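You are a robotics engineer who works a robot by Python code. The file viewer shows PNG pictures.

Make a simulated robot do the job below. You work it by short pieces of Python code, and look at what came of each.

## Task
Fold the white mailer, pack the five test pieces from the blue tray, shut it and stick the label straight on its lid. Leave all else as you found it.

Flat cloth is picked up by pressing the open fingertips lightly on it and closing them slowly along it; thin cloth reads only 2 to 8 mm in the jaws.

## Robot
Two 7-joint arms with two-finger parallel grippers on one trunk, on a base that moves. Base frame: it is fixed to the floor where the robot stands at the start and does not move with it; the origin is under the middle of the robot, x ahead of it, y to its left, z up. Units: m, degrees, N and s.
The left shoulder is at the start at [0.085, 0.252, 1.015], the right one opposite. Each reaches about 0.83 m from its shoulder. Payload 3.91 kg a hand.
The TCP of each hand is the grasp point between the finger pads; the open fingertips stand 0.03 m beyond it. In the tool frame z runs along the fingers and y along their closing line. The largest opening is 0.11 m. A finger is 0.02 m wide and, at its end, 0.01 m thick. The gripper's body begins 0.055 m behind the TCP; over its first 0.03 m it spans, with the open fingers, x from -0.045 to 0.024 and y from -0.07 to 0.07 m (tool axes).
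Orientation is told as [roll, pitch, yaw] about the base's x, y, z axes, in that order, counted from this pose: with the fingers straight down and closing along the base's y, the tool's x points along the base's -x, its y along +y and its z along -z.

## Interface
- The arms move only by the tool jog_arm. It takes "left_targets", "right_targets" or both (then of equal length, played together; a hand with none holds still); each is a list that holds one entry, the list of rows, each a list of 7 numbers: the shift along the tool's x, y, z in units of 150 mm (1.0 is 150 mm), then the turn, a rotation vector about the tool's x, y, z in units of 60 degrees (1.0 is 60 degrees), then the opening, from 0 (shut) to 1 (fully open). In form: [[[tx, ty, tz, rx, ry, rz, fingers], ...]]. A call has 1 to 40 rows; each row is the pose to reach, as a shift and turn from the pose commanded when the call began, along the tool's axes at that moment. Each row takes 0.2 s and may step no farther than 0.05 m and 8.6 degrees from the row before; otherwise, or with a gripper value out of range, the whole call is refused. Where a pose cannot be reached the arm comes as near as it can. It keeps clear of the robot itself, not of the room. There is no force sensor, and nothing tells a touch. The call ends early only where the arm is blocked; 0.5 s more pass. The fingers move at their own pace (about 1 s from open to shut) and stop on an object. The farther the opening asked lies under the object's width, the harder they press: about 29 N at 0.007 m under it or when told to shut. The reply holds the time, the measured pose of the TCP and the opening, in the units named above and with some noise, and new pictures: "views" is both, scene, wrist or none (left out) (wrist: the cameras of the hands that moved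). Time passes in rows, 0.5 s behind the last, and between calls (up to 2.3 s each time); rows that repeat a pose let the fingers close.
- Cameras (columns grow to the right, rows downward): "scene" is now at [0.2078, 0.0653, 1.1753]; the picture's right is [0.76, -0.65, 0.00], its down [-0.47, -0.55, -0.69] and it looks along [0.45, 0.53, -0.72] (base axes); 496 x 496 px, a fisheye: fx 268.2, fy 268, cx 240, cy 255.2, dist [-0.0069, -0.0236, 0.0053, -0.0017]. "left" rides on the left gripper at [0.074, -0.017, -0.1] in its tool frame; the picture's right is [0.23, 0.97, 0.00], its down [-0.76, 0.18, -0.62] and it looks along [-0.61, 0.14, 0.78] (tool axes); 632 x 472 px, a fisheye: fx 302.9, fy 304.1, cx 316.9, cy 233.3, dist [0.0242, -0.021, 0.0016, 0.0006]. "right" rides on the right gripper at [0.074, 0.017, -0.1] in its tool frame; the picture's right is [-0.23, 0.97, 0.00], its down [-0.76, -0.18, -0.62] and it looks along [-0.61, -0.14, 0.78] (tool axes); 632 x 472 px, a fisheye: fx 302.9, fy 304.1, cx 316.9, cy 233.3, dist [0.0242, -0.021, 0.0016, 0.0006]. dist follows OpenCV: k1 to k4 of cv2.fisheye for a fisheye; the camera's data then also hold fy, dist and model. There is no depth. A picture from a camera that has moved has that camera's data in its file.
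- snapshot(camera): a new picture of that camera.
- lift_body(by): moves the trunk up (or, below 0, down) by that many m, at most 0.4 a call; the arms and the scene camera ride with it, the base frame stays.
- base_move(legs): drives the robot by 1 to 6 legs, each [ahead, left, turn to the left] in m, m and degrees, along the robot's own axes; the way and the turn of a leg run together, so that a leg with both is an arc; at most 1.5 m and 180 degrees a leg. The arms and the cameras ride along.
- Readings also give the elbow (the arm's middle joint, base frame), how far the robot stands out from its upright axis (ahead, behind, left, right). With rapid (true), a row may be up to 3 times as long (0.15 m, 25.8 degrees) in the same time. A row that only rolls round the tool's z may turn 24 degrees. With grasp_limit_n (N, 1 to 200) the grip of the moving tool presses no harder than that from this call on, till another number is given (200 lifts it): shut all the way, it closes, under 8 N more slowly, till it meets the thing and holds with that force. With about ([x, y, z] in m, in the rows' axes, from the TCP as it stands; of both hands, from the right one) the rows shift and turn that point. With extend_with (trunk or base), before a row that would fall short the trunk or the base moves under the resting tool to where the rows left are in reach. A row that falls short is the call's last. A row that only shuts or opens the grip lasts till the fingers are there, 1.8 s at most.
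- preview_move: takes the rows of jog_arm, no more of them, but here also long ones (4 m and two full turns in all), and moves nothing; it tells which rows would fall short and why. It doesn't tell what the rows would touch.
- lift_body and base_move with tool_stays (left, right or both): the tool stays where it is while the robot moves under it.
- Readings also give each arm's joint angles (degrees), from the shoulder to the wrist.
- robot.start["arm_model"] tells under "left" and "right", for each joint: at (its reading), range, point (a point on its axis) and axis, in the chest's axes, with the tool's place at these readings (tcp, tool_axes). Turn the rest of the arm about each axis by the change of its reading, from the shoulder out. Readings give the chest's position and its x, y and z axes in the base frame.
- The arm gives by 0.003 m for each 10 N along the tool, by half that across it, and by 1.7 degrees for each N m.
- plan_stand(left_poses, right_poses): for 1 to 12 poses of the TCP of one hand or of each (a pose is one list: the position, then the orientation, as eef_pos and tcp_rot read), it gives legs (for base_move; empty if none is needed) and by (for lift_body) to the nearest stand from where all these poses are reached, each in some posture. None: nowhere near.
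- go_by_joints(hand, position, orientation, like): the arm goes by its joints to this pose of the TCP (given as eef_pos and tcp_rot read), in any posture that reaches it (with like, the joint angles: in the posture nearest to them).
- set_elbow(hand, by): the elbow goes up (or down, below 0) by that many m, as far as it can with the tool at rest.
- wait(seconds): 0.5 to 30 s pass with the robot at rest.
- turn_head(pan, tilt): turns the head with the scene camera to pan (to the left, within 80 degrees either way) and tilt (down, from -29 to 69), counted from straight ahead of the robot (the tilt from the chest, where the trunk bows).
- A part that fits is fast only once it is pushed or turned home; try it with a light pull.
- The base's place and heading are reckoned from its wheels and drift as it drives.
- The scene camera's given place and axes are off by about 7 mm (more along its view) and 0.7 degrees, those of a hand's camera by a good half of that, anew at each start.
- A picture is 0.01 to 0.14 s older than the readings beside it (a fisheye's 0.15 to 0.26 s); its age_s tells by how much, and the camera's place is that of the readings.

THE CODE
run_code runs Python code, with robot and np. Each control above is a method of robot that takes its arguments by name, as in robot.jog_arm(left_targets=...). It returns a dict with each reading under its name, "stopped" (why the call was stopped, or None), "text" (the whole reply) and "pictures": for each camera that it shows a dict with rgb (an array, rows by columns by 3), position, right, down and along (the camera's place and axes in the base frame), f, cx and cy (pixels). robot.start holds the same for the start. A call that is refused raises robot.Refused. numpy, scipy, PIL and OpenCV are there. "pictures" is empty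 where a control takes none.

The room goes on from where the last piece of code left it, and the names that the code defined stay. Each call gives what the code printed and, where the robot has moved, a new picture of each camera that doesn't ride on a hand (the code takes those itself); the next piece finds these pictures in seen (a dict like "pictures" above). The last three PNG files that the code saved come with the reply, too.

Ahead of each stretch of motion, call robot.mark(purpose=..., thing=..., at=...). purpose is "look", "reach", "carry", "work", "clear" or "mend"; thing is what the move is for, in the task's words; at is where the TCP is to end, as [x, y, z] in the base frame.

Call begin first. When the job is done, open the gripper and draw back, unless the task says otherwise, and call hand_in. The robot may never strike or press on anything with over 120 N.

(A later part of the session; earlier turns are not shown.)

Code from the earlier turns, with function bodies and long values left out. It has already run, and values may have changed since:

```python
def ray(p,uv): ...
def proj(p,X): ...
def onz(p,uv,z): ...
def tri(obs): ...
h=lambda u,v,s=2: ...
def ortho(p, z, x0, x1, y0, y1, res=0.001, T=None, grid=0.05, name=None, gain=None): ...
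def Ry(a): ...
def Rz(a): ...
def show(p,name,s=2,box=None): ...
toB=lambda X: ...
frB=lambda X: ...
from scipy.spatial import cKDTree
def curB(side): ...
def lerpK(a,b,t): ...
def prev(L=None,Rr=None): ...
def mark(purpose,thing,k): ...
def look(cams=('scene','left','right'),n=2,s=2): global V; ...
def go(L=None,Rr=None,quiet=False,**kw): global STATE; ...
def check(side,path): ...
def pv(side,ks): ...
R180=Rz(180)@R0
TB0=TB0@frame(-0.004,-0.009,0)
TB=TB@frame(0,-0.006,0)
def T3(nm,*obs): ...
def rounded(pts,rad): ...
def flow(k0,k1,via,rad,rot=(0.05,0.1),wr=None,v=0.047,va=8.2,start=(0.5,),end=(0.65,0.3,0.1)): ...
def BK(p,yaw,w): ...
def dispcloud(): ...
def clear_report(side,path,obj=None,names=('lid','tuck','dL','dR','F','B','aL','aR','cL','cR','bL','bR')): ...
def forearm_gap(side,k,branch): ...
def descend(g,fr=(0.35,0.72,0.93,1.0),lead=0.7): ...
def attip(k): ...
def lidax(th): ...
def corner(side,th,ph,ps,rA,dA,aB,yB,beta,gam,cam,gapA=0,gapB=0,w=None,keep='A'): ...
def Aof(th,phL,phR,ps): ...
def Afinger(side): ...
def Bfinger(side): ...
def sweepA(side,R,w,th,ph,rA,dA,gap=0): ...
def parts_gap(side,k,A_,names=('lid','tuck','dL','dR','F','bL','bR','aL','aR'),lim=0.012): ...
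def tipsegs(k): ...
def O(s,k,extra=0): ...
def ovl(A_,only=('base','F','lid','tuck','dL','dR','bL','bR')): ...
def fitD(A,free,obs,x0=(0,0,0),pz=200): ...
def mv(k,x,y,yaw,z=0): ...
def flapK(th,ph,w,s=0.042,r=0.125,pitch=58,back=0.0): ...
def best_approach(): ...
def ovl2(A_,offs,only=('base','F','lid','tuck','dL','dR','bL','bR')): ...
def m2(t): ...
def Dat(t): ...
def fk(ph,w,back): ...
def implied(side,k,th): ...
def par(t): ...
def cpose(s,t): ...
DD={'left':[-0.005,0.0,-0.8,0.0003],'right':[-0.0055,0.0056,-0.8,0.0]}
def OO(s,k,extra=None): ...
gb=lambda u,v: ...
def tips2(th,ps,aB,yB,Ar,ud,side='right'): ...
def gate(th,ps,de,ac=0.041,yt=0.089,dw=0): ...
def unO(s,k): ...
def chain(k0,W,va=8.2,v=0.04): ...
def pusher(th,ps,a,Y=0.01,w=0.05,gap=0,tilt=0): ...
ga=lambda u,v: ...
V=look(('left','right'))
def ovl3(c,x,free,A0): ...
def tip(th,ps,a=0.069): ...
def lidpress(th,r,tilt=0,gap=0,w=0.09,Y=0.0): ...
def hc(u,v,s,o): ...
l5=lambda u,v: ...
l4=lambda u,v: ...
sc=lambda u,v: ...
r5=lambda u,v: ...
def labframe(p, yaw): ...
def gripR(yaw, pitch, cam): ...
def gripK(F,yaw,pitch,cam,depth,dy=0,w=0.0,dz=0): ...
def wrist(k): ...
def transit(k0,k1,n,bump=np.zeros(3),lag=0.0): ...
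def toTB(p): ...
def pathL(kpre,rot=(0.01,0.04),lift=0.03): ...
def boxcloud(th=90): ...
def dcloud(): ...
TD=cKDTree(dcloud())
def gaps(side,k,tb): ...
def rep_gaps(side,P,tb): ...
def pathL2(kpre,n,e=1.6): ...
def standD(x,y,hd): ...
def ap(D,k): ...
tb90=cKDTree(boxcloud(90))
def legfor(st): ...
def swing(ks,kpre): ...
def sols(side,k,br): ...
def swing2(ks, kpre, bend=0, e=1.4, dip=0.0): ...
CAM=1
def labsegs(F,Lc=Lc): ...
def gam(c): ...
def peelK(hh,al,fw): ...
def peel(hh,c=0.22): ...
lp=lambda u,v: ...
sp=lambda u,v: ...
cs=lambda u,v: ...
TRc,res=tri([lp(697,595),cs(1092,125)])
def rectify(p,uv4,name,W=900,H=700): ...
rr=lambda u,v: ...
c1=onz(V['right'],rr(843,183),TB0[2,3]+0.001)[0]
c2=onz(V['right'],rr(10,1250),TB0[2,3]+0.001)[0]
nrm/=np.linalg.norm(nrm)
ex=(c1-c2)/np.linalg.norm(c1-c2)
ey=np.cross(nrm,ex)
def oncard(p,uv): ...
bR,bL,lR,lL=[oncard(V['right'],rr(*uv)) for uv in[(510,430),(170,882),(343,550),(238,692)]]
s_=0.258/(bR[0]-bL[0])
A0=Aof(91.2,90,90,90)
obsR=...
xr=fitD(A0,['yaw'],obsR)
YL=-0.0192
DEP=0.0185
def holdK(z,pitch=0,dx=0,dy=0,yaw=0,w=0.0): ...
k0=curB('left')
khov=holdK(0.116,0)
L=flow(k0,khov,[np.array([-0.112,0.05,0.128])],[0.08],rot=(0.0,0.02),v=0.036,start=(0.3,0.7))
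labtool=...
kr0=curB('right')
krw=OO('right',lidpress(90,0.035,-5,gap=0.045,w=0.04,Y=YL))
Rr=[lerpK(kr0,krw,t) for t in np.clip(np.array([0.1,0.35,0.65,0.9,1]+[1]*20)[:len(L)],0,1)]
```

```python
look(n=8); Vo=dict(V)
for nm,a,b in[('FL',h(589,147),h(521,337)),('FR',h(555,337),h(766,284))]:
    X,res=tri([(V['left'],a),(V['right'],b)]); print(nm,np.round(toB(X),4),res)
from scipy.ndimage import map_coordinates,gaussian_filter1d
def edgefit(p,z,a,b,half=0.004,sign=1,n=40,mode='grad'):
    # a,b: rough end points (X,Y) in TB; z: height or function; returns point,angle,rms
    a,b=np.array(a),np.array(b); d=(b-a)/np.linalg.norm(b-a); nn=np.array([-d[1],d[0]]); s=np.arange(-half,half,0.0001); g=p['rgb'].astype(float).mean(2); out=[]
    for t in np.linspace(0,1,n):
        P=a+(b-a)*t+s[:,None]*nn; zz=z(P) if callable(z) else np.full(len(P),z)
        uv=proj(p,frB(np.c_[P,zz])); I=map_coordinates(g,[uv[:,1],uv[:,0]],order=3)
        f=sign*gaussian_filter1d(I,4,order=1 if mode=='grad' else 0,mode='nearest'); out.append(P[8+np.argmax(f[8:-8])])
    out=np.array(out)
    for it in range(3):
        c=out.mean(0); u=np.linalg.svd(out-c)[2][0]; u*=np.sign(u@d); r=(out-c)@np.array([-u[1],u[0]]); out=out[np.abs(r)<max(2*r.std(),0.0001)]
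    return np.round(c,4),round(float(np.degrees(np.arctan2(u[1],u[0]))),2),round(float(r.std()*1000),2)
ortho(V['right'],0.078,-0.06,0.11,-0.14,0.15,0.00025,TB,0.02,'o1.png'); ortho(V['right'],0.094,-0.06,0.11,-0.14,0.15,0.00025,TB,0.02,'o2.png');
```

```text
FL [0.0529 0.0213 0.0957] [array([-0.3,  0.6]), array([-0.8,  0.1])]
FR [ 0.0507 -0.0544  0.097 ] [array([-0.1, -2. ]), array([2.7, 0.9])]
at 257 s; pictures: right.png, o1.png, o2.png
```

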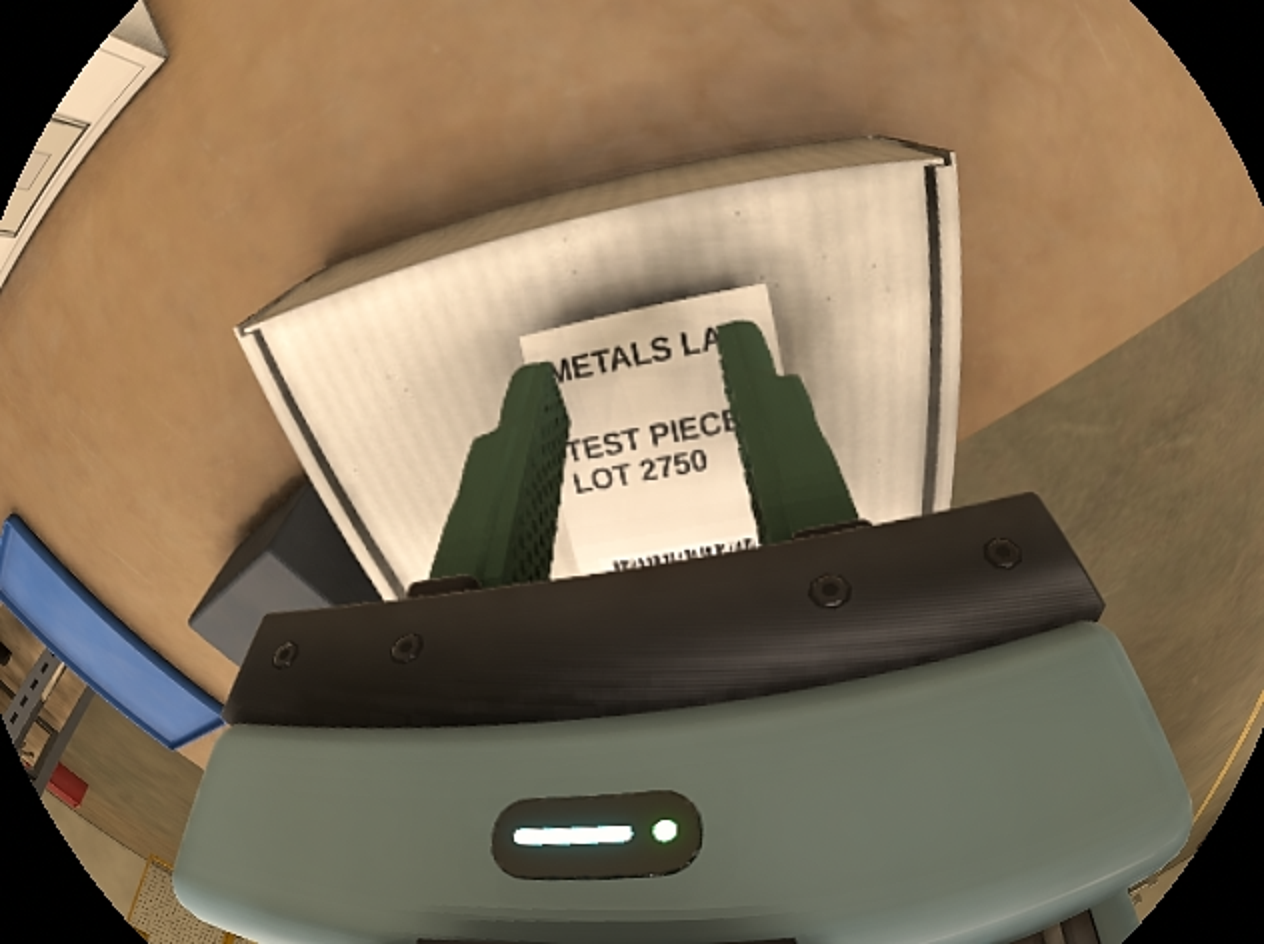

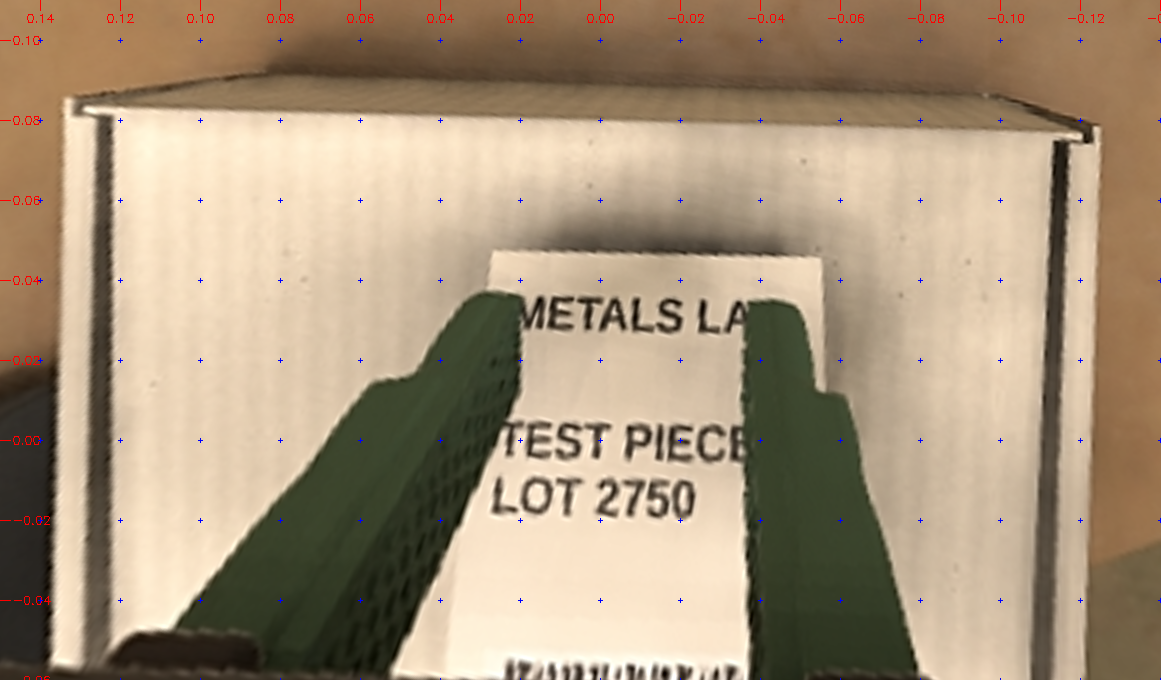

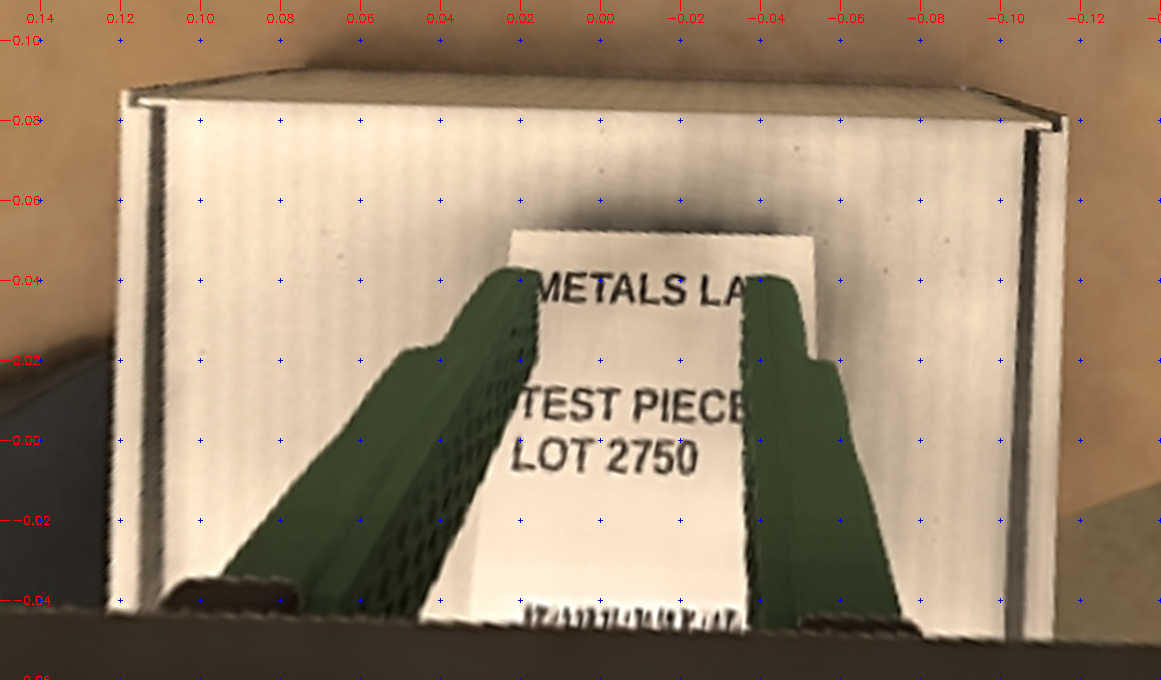

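```python
pR=V['right']
print('hinge',edgefit(pR,0.078,(0.0825,0.11),(0.0772,-0.10),0.003,-1))
print('label far',edgefit(pR,0.095,(0.0528,0.018),(0.0512,-0.049),0.003,-1))
print('gap L',edgefit(pR,0.078,(-0.03,0.1255),(0.07,0.124),0.004,-1,mode='val'))
print('gap R',edgefit(pR,0.078,(-0.05,-0.111),(0.07,-0.115),0.004,-1,mode='val'))
print([np.round(toB(onz(pR,h(*uv),TB[2,3]+0.095)[0]),4) for uv in[(521,337),(766,284)]])
```

```text
hinge (array([0.0802, 0.0064]), -91.49, 0.07)
label far (array([ 0.0522, -0.0149]), -91.12, 0.08)
gap L (array([0.0216, 0.1237]), -0.43, 0.23)
gap R (array([ 0.01  , -0.1123]), -2.26, 0.88)
[array([0.0526, 0.021 , 0.095 ]), array([ 0.0509, -0.0532,  0.095 ])]
at 257 s; pictures: none, as the robot has not moved
```

```python
cor=dict(dy=0.0022,yaw=-0.35)
L=[holdK(0.111,0.7,dy=0.0015,yaw=-0.25),holdK(0.105,1.8,**cor),holdK(0.100,3.2,dx=-0.0003,**cor),holdK(0.0965,4.6,dx=-0.001,**cor),holdK(0.0955,5,dx=-0.0014,**cor),holdK(0.0953,5,dx=-0.0015,**cor)]
def pressK(X,z,Y=YL,w=0.04,tilt=0): return OO('right',(np.array([X,Y,z+0.03]),Ry(tilt)@R180,w))
kr0=curB('right'); kr1=pressK(0.0425,0.087)
Rr=[lerpK(kr0,kr1,t) for t in(0.1,0.35,0.65,0.88,0.98,1)]
print(check('left',L),check('right',Rr)); rep_gaps('left',L,cKDTree(boxcloud(91))); prev(L,Rr)
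mark('carry','label',L[-1])
go(L,Rr); look(n=4); show(V['scene'],'scene.png',8,(180,300,320,410))
```

```text
[] []
   box [19, 14, 10, 7, 6, 6]
   disp [82, 80, 81, 81, 81, 81]
   lab [74, 72, 72, 72, 72, 72]
   tab [42, 37, 34, 33, 33, 32]
   D [451, 452, 451, 450, 449, 449]
rows 6 min hand gap 0.070 at 4
every row is in reach
t 258.6 q L [73.6, 17.1, -116.4, 102.9, -39.8, -78.2, 23.0] R [86.8, 12.2, -83.0, 66.9, -107.3, 86.3, 76.6]
left true [-0.0731 -0.0111  0.0963] true-cmd mm [-1.4  0.1 -1.6] rot [-0.13 -0.23 -0.15] w 0.0002
right true [ 0.039  -0.0138  0.1167] true-cmd mm [-0.5  1.  -0.8] rot [-0.2  -0.45 -0.2 ] w 0.0409
at 259 s; pictures: scene, left.png, right.png, scene.png
```

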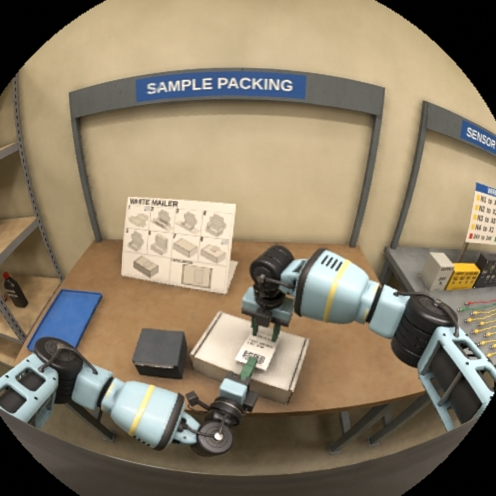

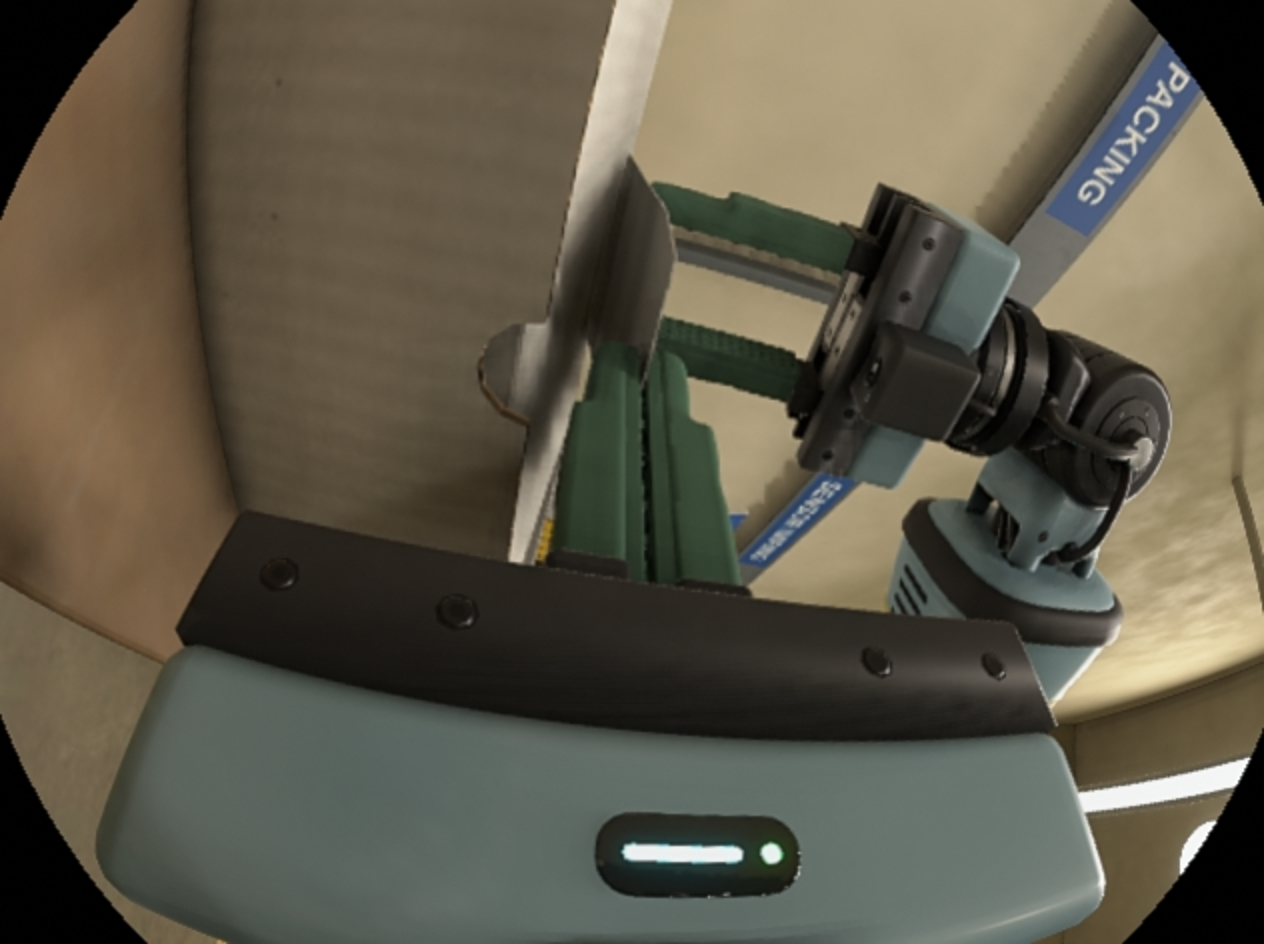

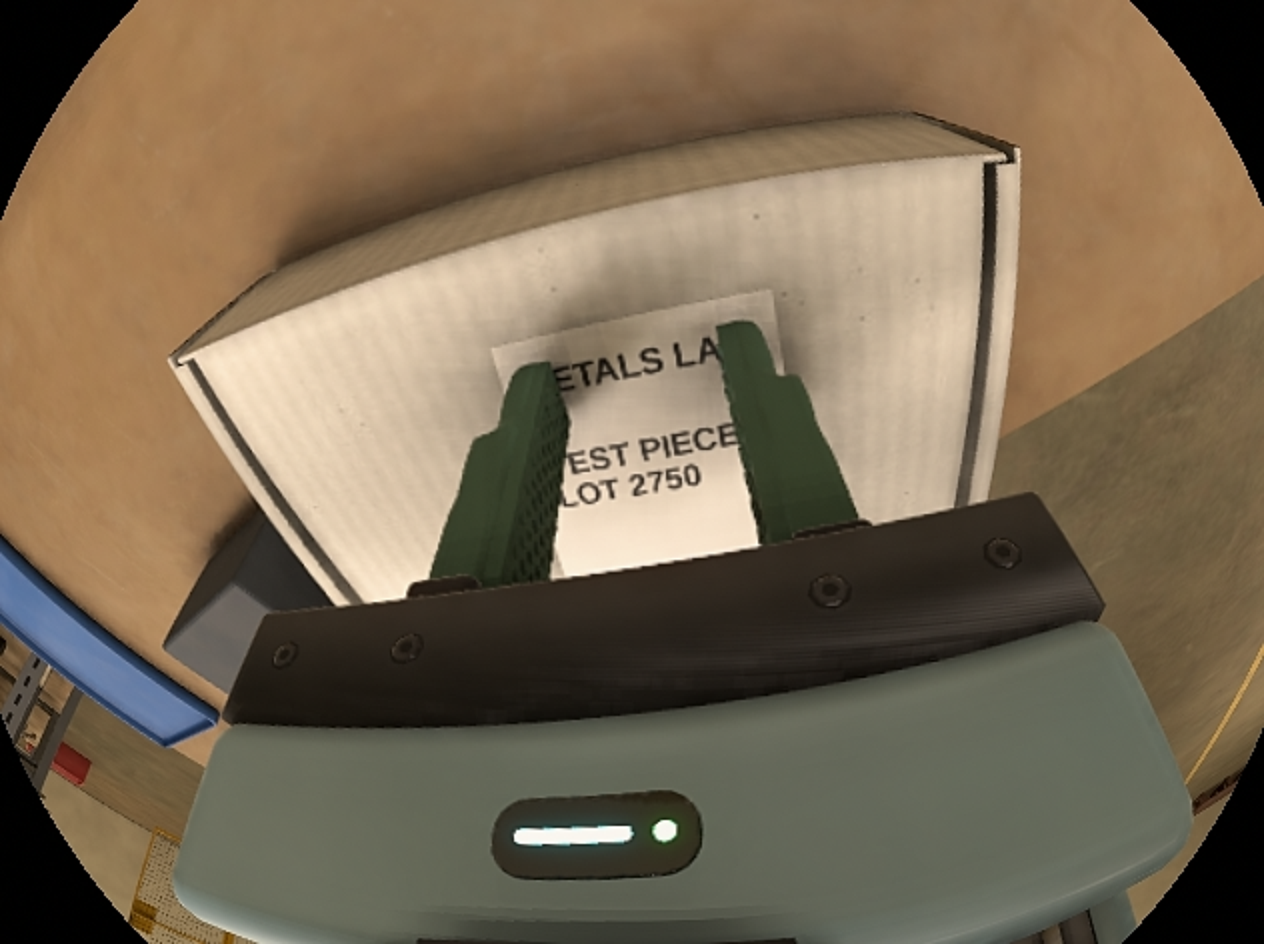

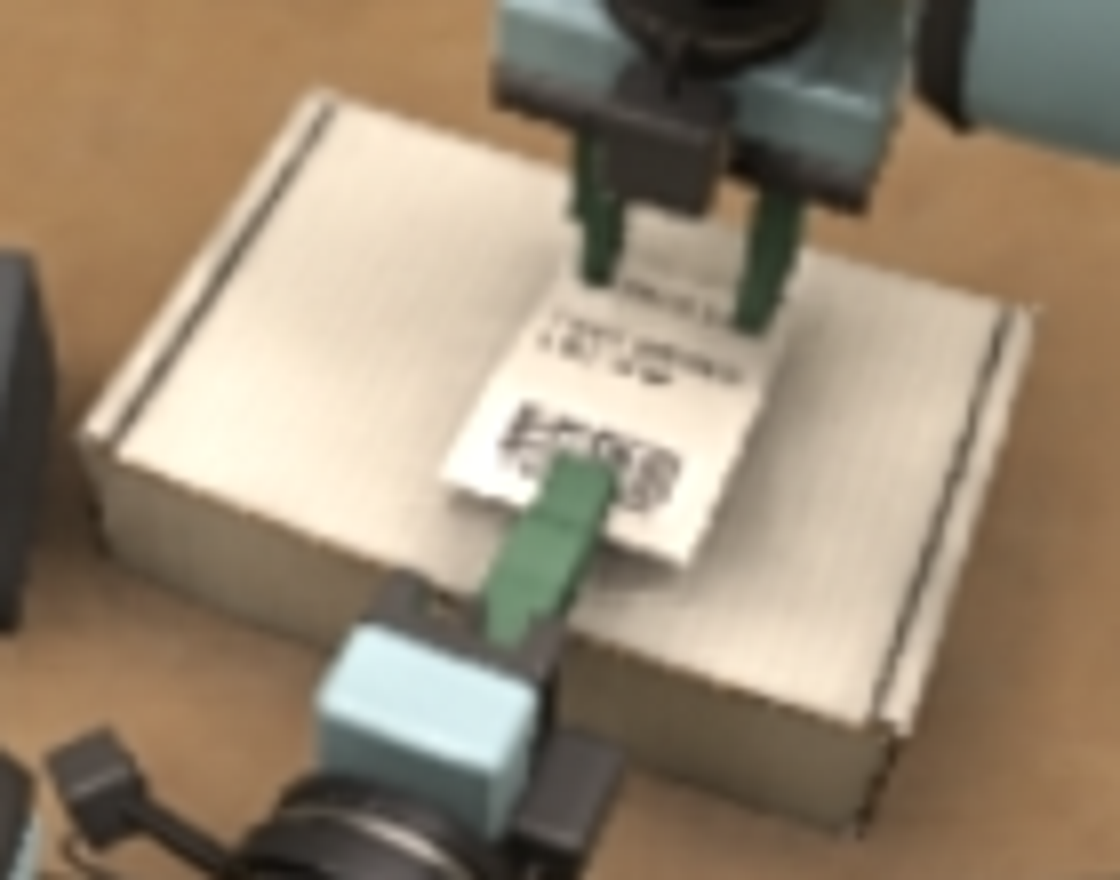

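```python
pR=V['right']
P_=[toB(onz(pR,h(*uv),TB[2,3]+0.078)[0]) for uv in[(492,348),(772,290)]]; print(np.round(P_,4))
print('hinge',edgefit(pR,0.078,(0.0825,0.11),(0.0772,-0.10),0.004,-1))
d=(P_[1]-P_[0])[:2]; print('label far',edgefit(pR,0.078,P_[0][:2]+0.05*d,P_[1][:2]-0.05*d,0.002,-1))
print('gap L',edgefit(pR,0.078,(0.0,0.1245),(0.07,0.124),0.005,-1,mode='val'))
print('gap R',edgefit(pR,0.078,(-0.0,-0.112),(0.07,-0.115),0.005,-1,mode='val'))
ortho(pR,0.078,-0.06,0.11,-0.14,0.15,0.00025,TB,0.02,'o1.png');
```

```text
[[ 0.0524  0.0231  0.078 ]
 [ 0.0498 -0.0516  0.078 ]]
hinge (array([0.0801, 0.0033]), -91.52, 0.04)
label far (array([ 0.0514, -0.0142]), -91.84, 0.14)
gap L (array([0.035 , 0.1206]), 0.33, 0.13)
gap R (array([ 0.0361, -0.1118]), -2.62, 0.09)
at 259 s; pictures: o1.png
```

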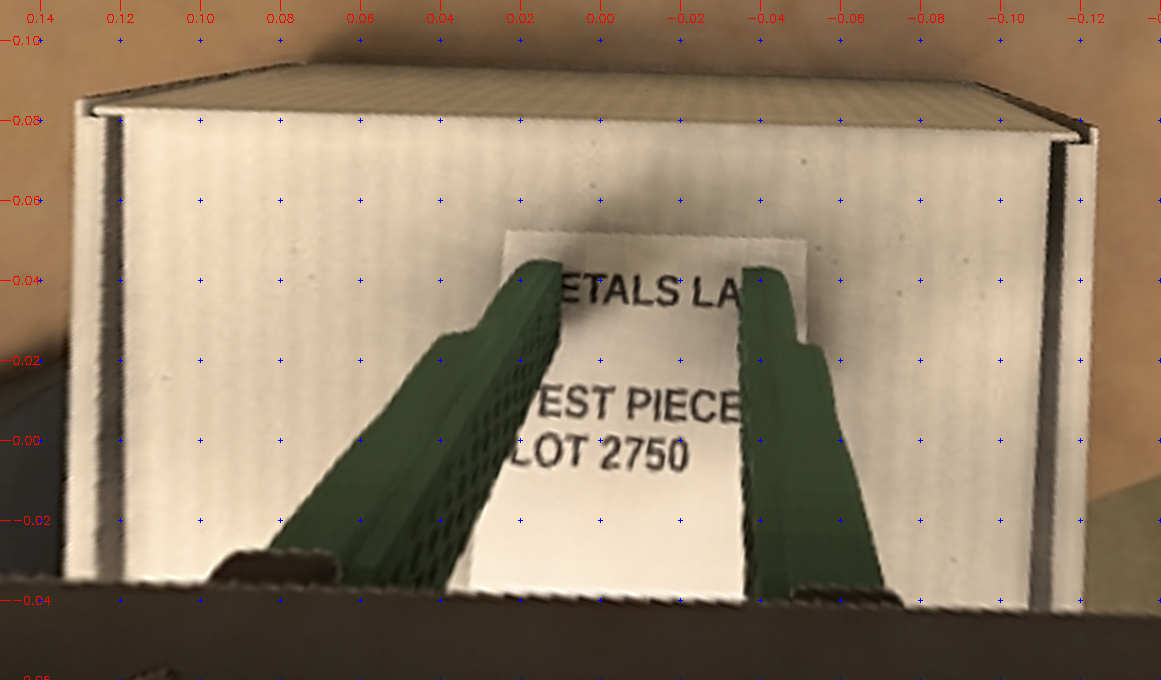

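```python
Rr=[pressK(0.0425,z) for z in(0.082,0.077,0.074,0.0733)]
mark('work','label (press it onto the lid)',Rr[-1])
go(None,Rr); look(n=4); show(V['scene'],'scene.png',8,(180,300,320,410))
```

```text
t 259.8 q L [73.6, 17.0, -116.4, 102.6, -39.7, -78.1, 23.0] R [86.0, 11.8, -83.1, 65.7, -107.5, 85.4, 75.9]
left true [-0.0728 -0.0112  0.0958] true-cmd mm [-1.  -0.  -2.1] rot [-0.04 -0.19 -0.1 ] w 0.0002
right true [ 0.0378 -0.013   0.1084] true-cmd mm [-1.7  1.8  4.6] rot [ 0.   -0.06 -0.03] w 0.0407
at 260 s; pictures: scene, left.png, right.png, scene.png
```

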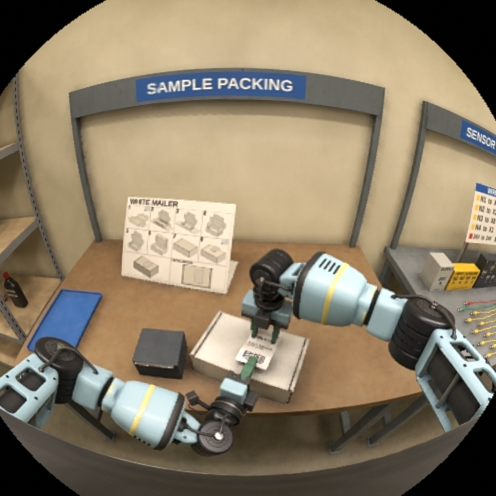

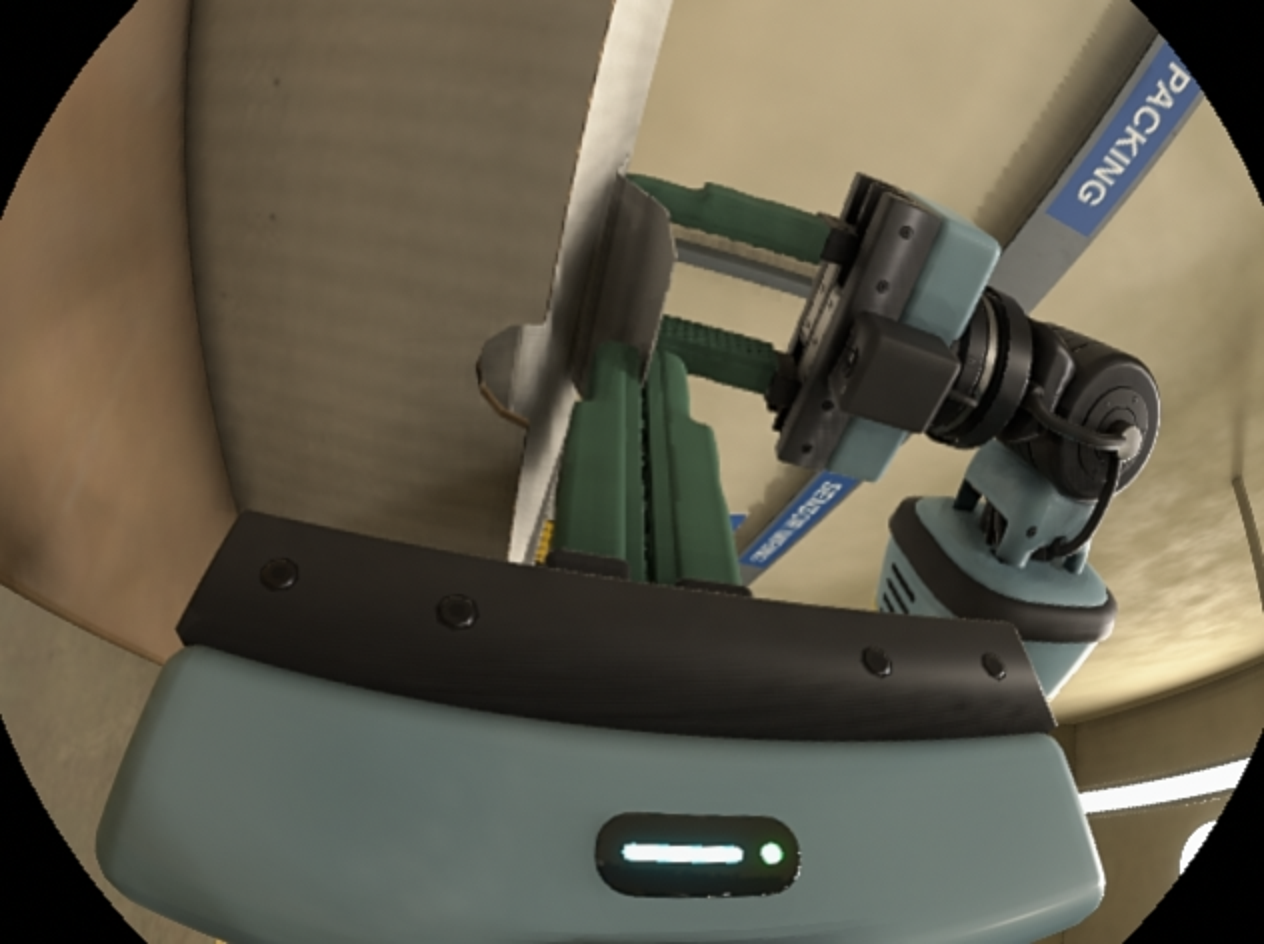

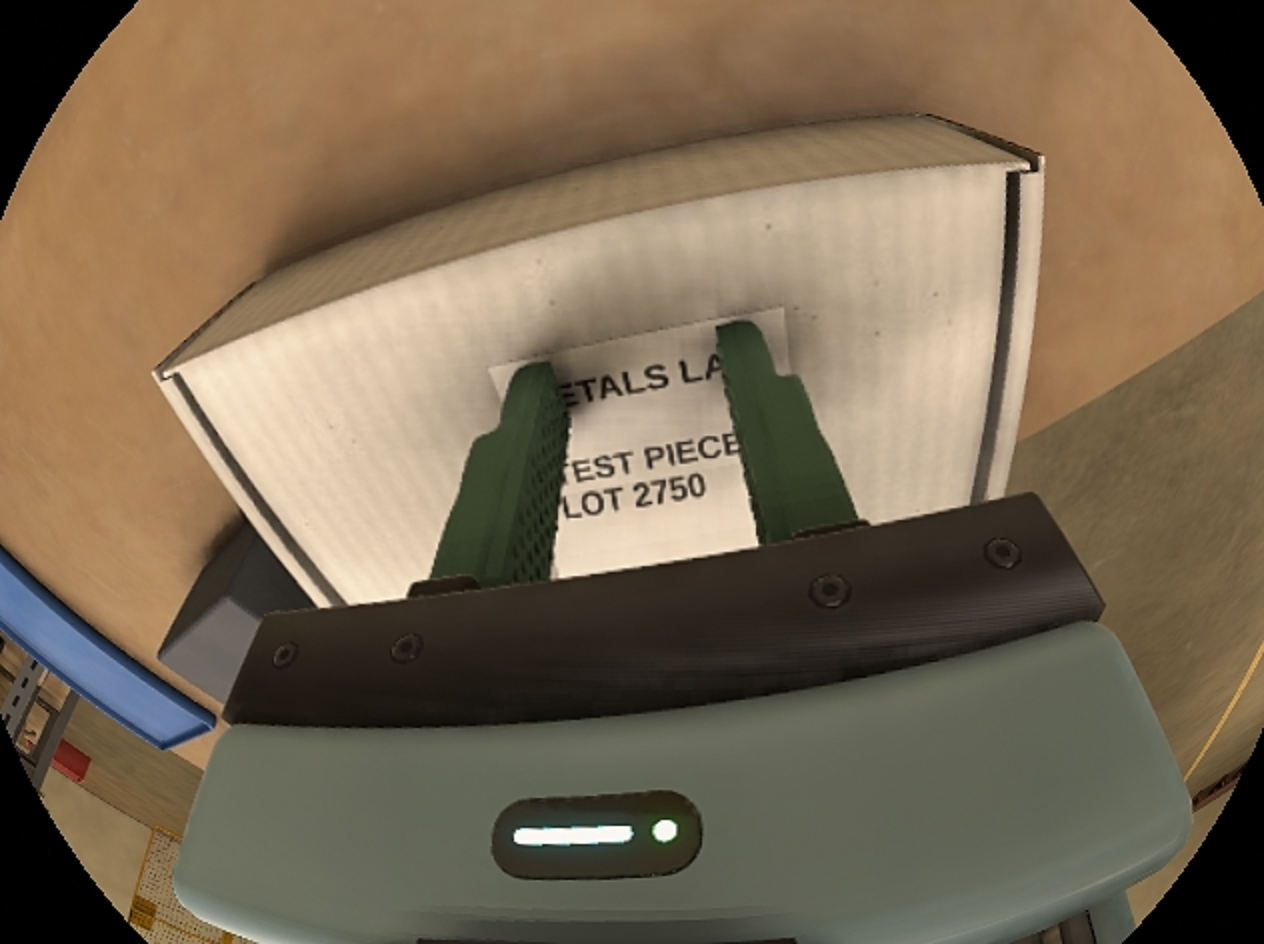

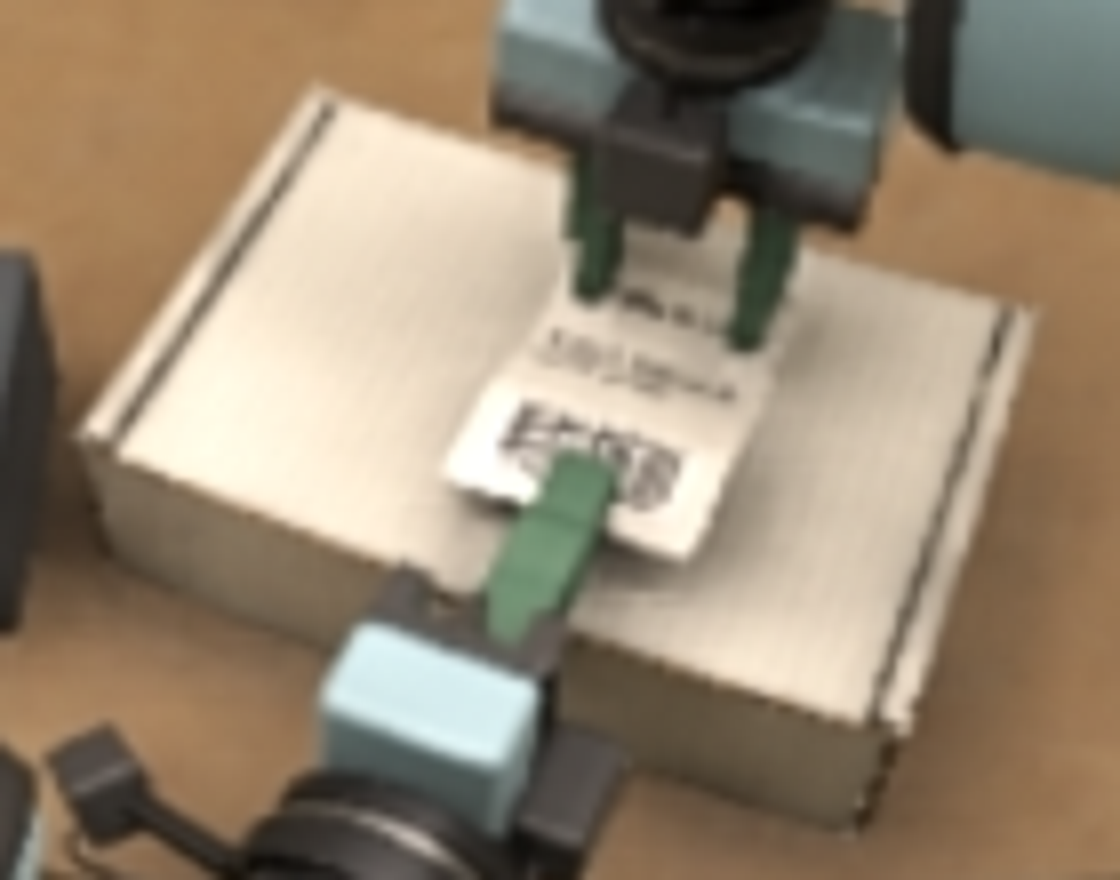

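```python
k1=holdK(0.0995,5,dx=-0.0008,w=0.008,**cor)
mark('clear','label',k1)
go([k1],None); look(('left',),n=2)
k2=holdK(0.1005,4,dx=-0.054,w=0.014,**cor)
k3=holdK(0.097,2,dx=-0.0475,w=0.07,**cor)
Lb=[lerpK(k1,k2,t) for t in(0.2,0.6,0.92)]+[holdK(0.1,3.5,dx=-0.054,w=0.036,**cor),holdK(0.099,3,dx=-0.053,w=0.058,**cor),holdK(0.098,2.3,dx=-0.050,w=0.07,**cor),k3]
tb91=cKDTree(boxcloud(91)); rep_gaps('left',Lb,tb91); print([np.round(unO('left',k)[0]+0.03*unO('left',k)[1][:,2],4) for k in Lb])
```

```text
t 260.6 q L [73.8, 17.2, -116.2, 103.4, -39.4, -78.3, 22.5] R [86.0, 11.8, -83.2, 65.9, -107.7, 85.3, 76.0]
left true [-0.0723 -0.0116  0.1003] true-cmd mm [-1.3 -0.4 -1.8] rot [ 0.03 -0.11 -0.08] w 0.0085
right true [ 0.0373 -0.0131  0.1081] true-cmd mm [-2.2  1.7  4.3] rot [ 0.07 -0.16 -0.01] w 0.0408
   box [6, 8, 11, 13, 12, 9, 6]
   disp [88, 101, 112, 115, 113, 111, 109]
   lab [76, 87, 97, 100, 98, 96, 94]
   tab [37, 52, 79, 67, 55, 48, 46]
   D [440, 427, 417, 416, 419, 423, 427]
[array([-0.0504, -0.0185,  0.0997]), array([-0.0717, -0.0185,  0.1001]), array([-0.0887, -0.0185,  0.1004]), array([-0.093 , -0.0185,  0.1   ]), array([-0.092 , -0.0185,  0.099 ]), array([-0.089 , -0.0185,  0.098 ]), array([-0.0865, -0.0185,  0.097 ])]
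at 261 s; pictures: scene, left.png
```

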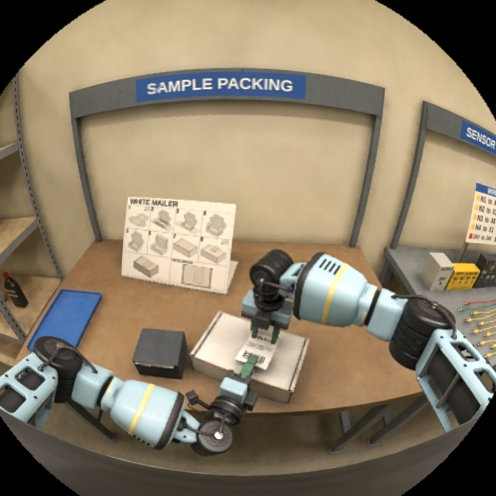

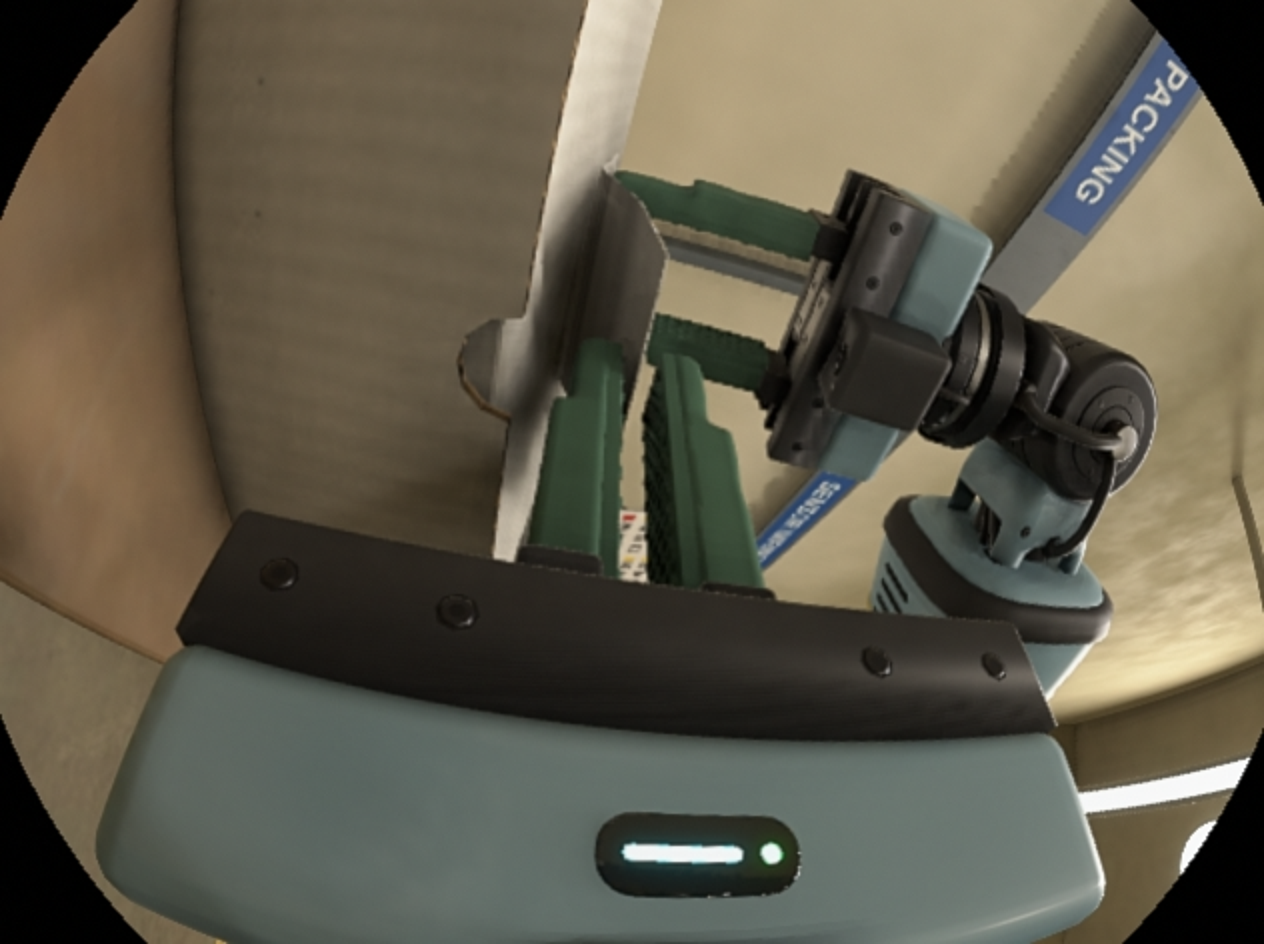

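```python
k2=holdK(0.1005,4,dx=-0.053,w=0.008,**cor); k3=holdK(0.098,2,dx=-0.0468,w=0.07,**cor)
Lb=[lerpK(k1,k2,t) for t in(0.2,0.6,0.93,1)]+[holdK(0.1,3.5,dx=-0.053,w=0.03,**cor),holdK(0.099,3,dx=-0.051,w=0.052,**cor),holdK(0.098,2.3,dx=-0.048,w=0.07,**cor),k3]
print(check('left',Lb),pv('left',Lb))
mark('clear','label',k3)
go(Lb,None); look(n=4); show(V['scene'],'scene.png',8,(180,300,320,410))
```

```text
[] every row is in reach
t 262.4 q L [71.5, 19.1, -120.1, 108.7, -46.0, -85.2, 22.3] R [86.2, 11.9, -83.2, 66.1, -107.7, 85.4, 76.1]
left true [-0.1203 -0.01    0.097 ] true-cmd mm [-3.2  0.3 -2.1] rot [-0.02  0.16 -0.09] w 0.0707
right true [ 0.0372 -0.0131  0.1082] true-cmd mm [-2.3  1.7  4.4] rot [ 0.08 -0.15 -0.01] w 0.0408
at 262 s; pictures: scene, left.png, right.png, scene.png
```

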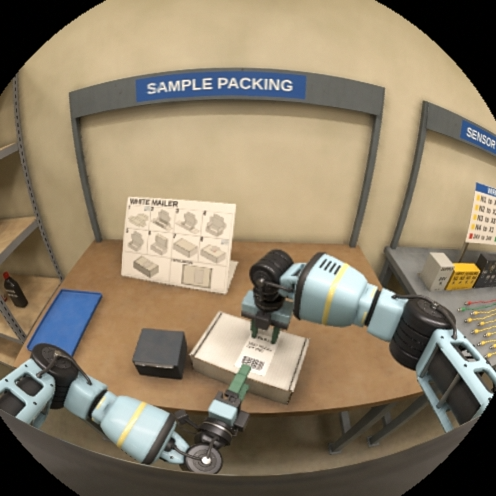

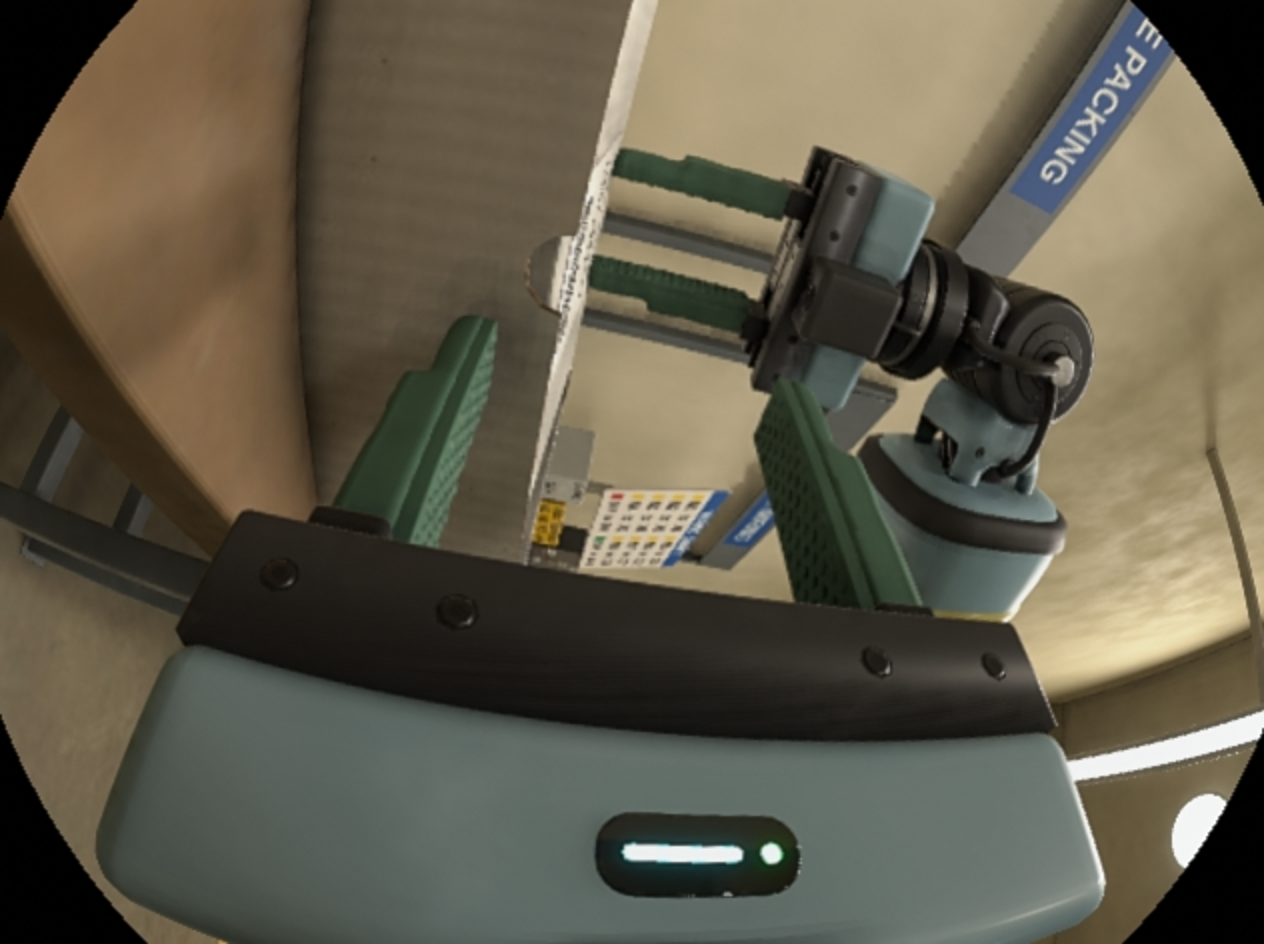

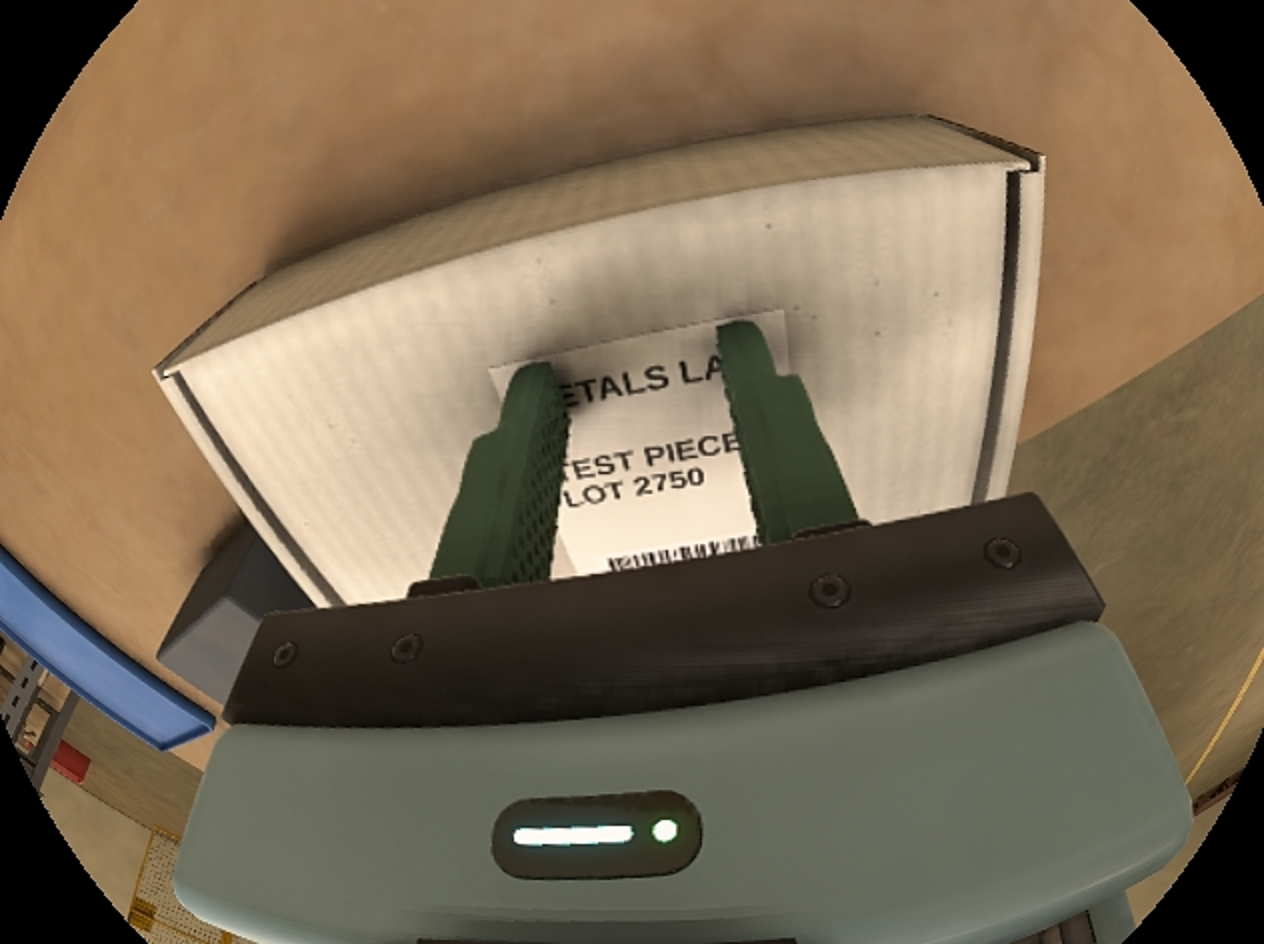

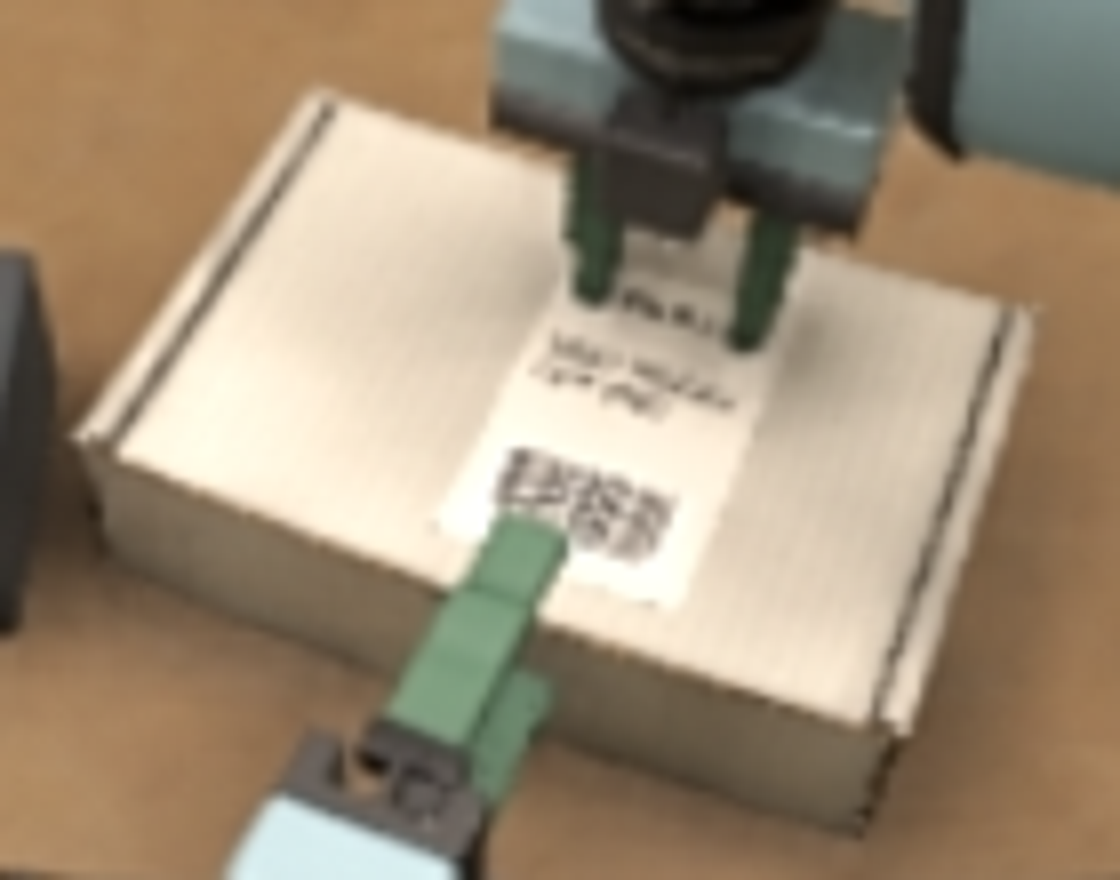

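```python
def zw(X): return 0.0746-(0.0425-X)*0.034
Vw0=dict(V)
Rr=[pressK(X,zw(X)) for X in(0.040,0.033,0.025,0.0215,0.021)]
k4=holdK(0.098,2,dx=-0.0438,w=0.07,**cor); Lb=[lerpK(k3,k4,t) for t in(0.6,1,1,1,1)]
prev(Lb,Rr)
mark('work','label (smooth it down)',Rr[-1])
go(Lb,Rr); look(n=4); show(V['scene'],'scene.png',8,(180,300,320,410))
ortho(V['right'],0.078,-0.06,0.11,-0.14,0.15,0.00025,TB,0.02,'right.png');
```

```text
rows 5 min hand gap 0.058 at 4
every row is in reach
t 263.6 q L [71.6, 18.9, -119.7, 108.2, -45.6, -84.6, 22.3] R [85.6, 13.4, -83.7, 71.7, -108.6, 85.9, 80.4]
left true [-0.1159 -0.0116  0.096 ] true-cmd mm [-1.7 -1.2 -3. ] rot [ 0.06  0.36 -0.2 ] w 0.0706
right true [ 0.0194 -0.0155  0.108 ] true-cmd mm [ 1.4 -1.2  3.6] rot [-0.08 -0.7  -0.13] w 0.0408
at 264 s; pictures: scene, left.png, scene.png, right.png
```

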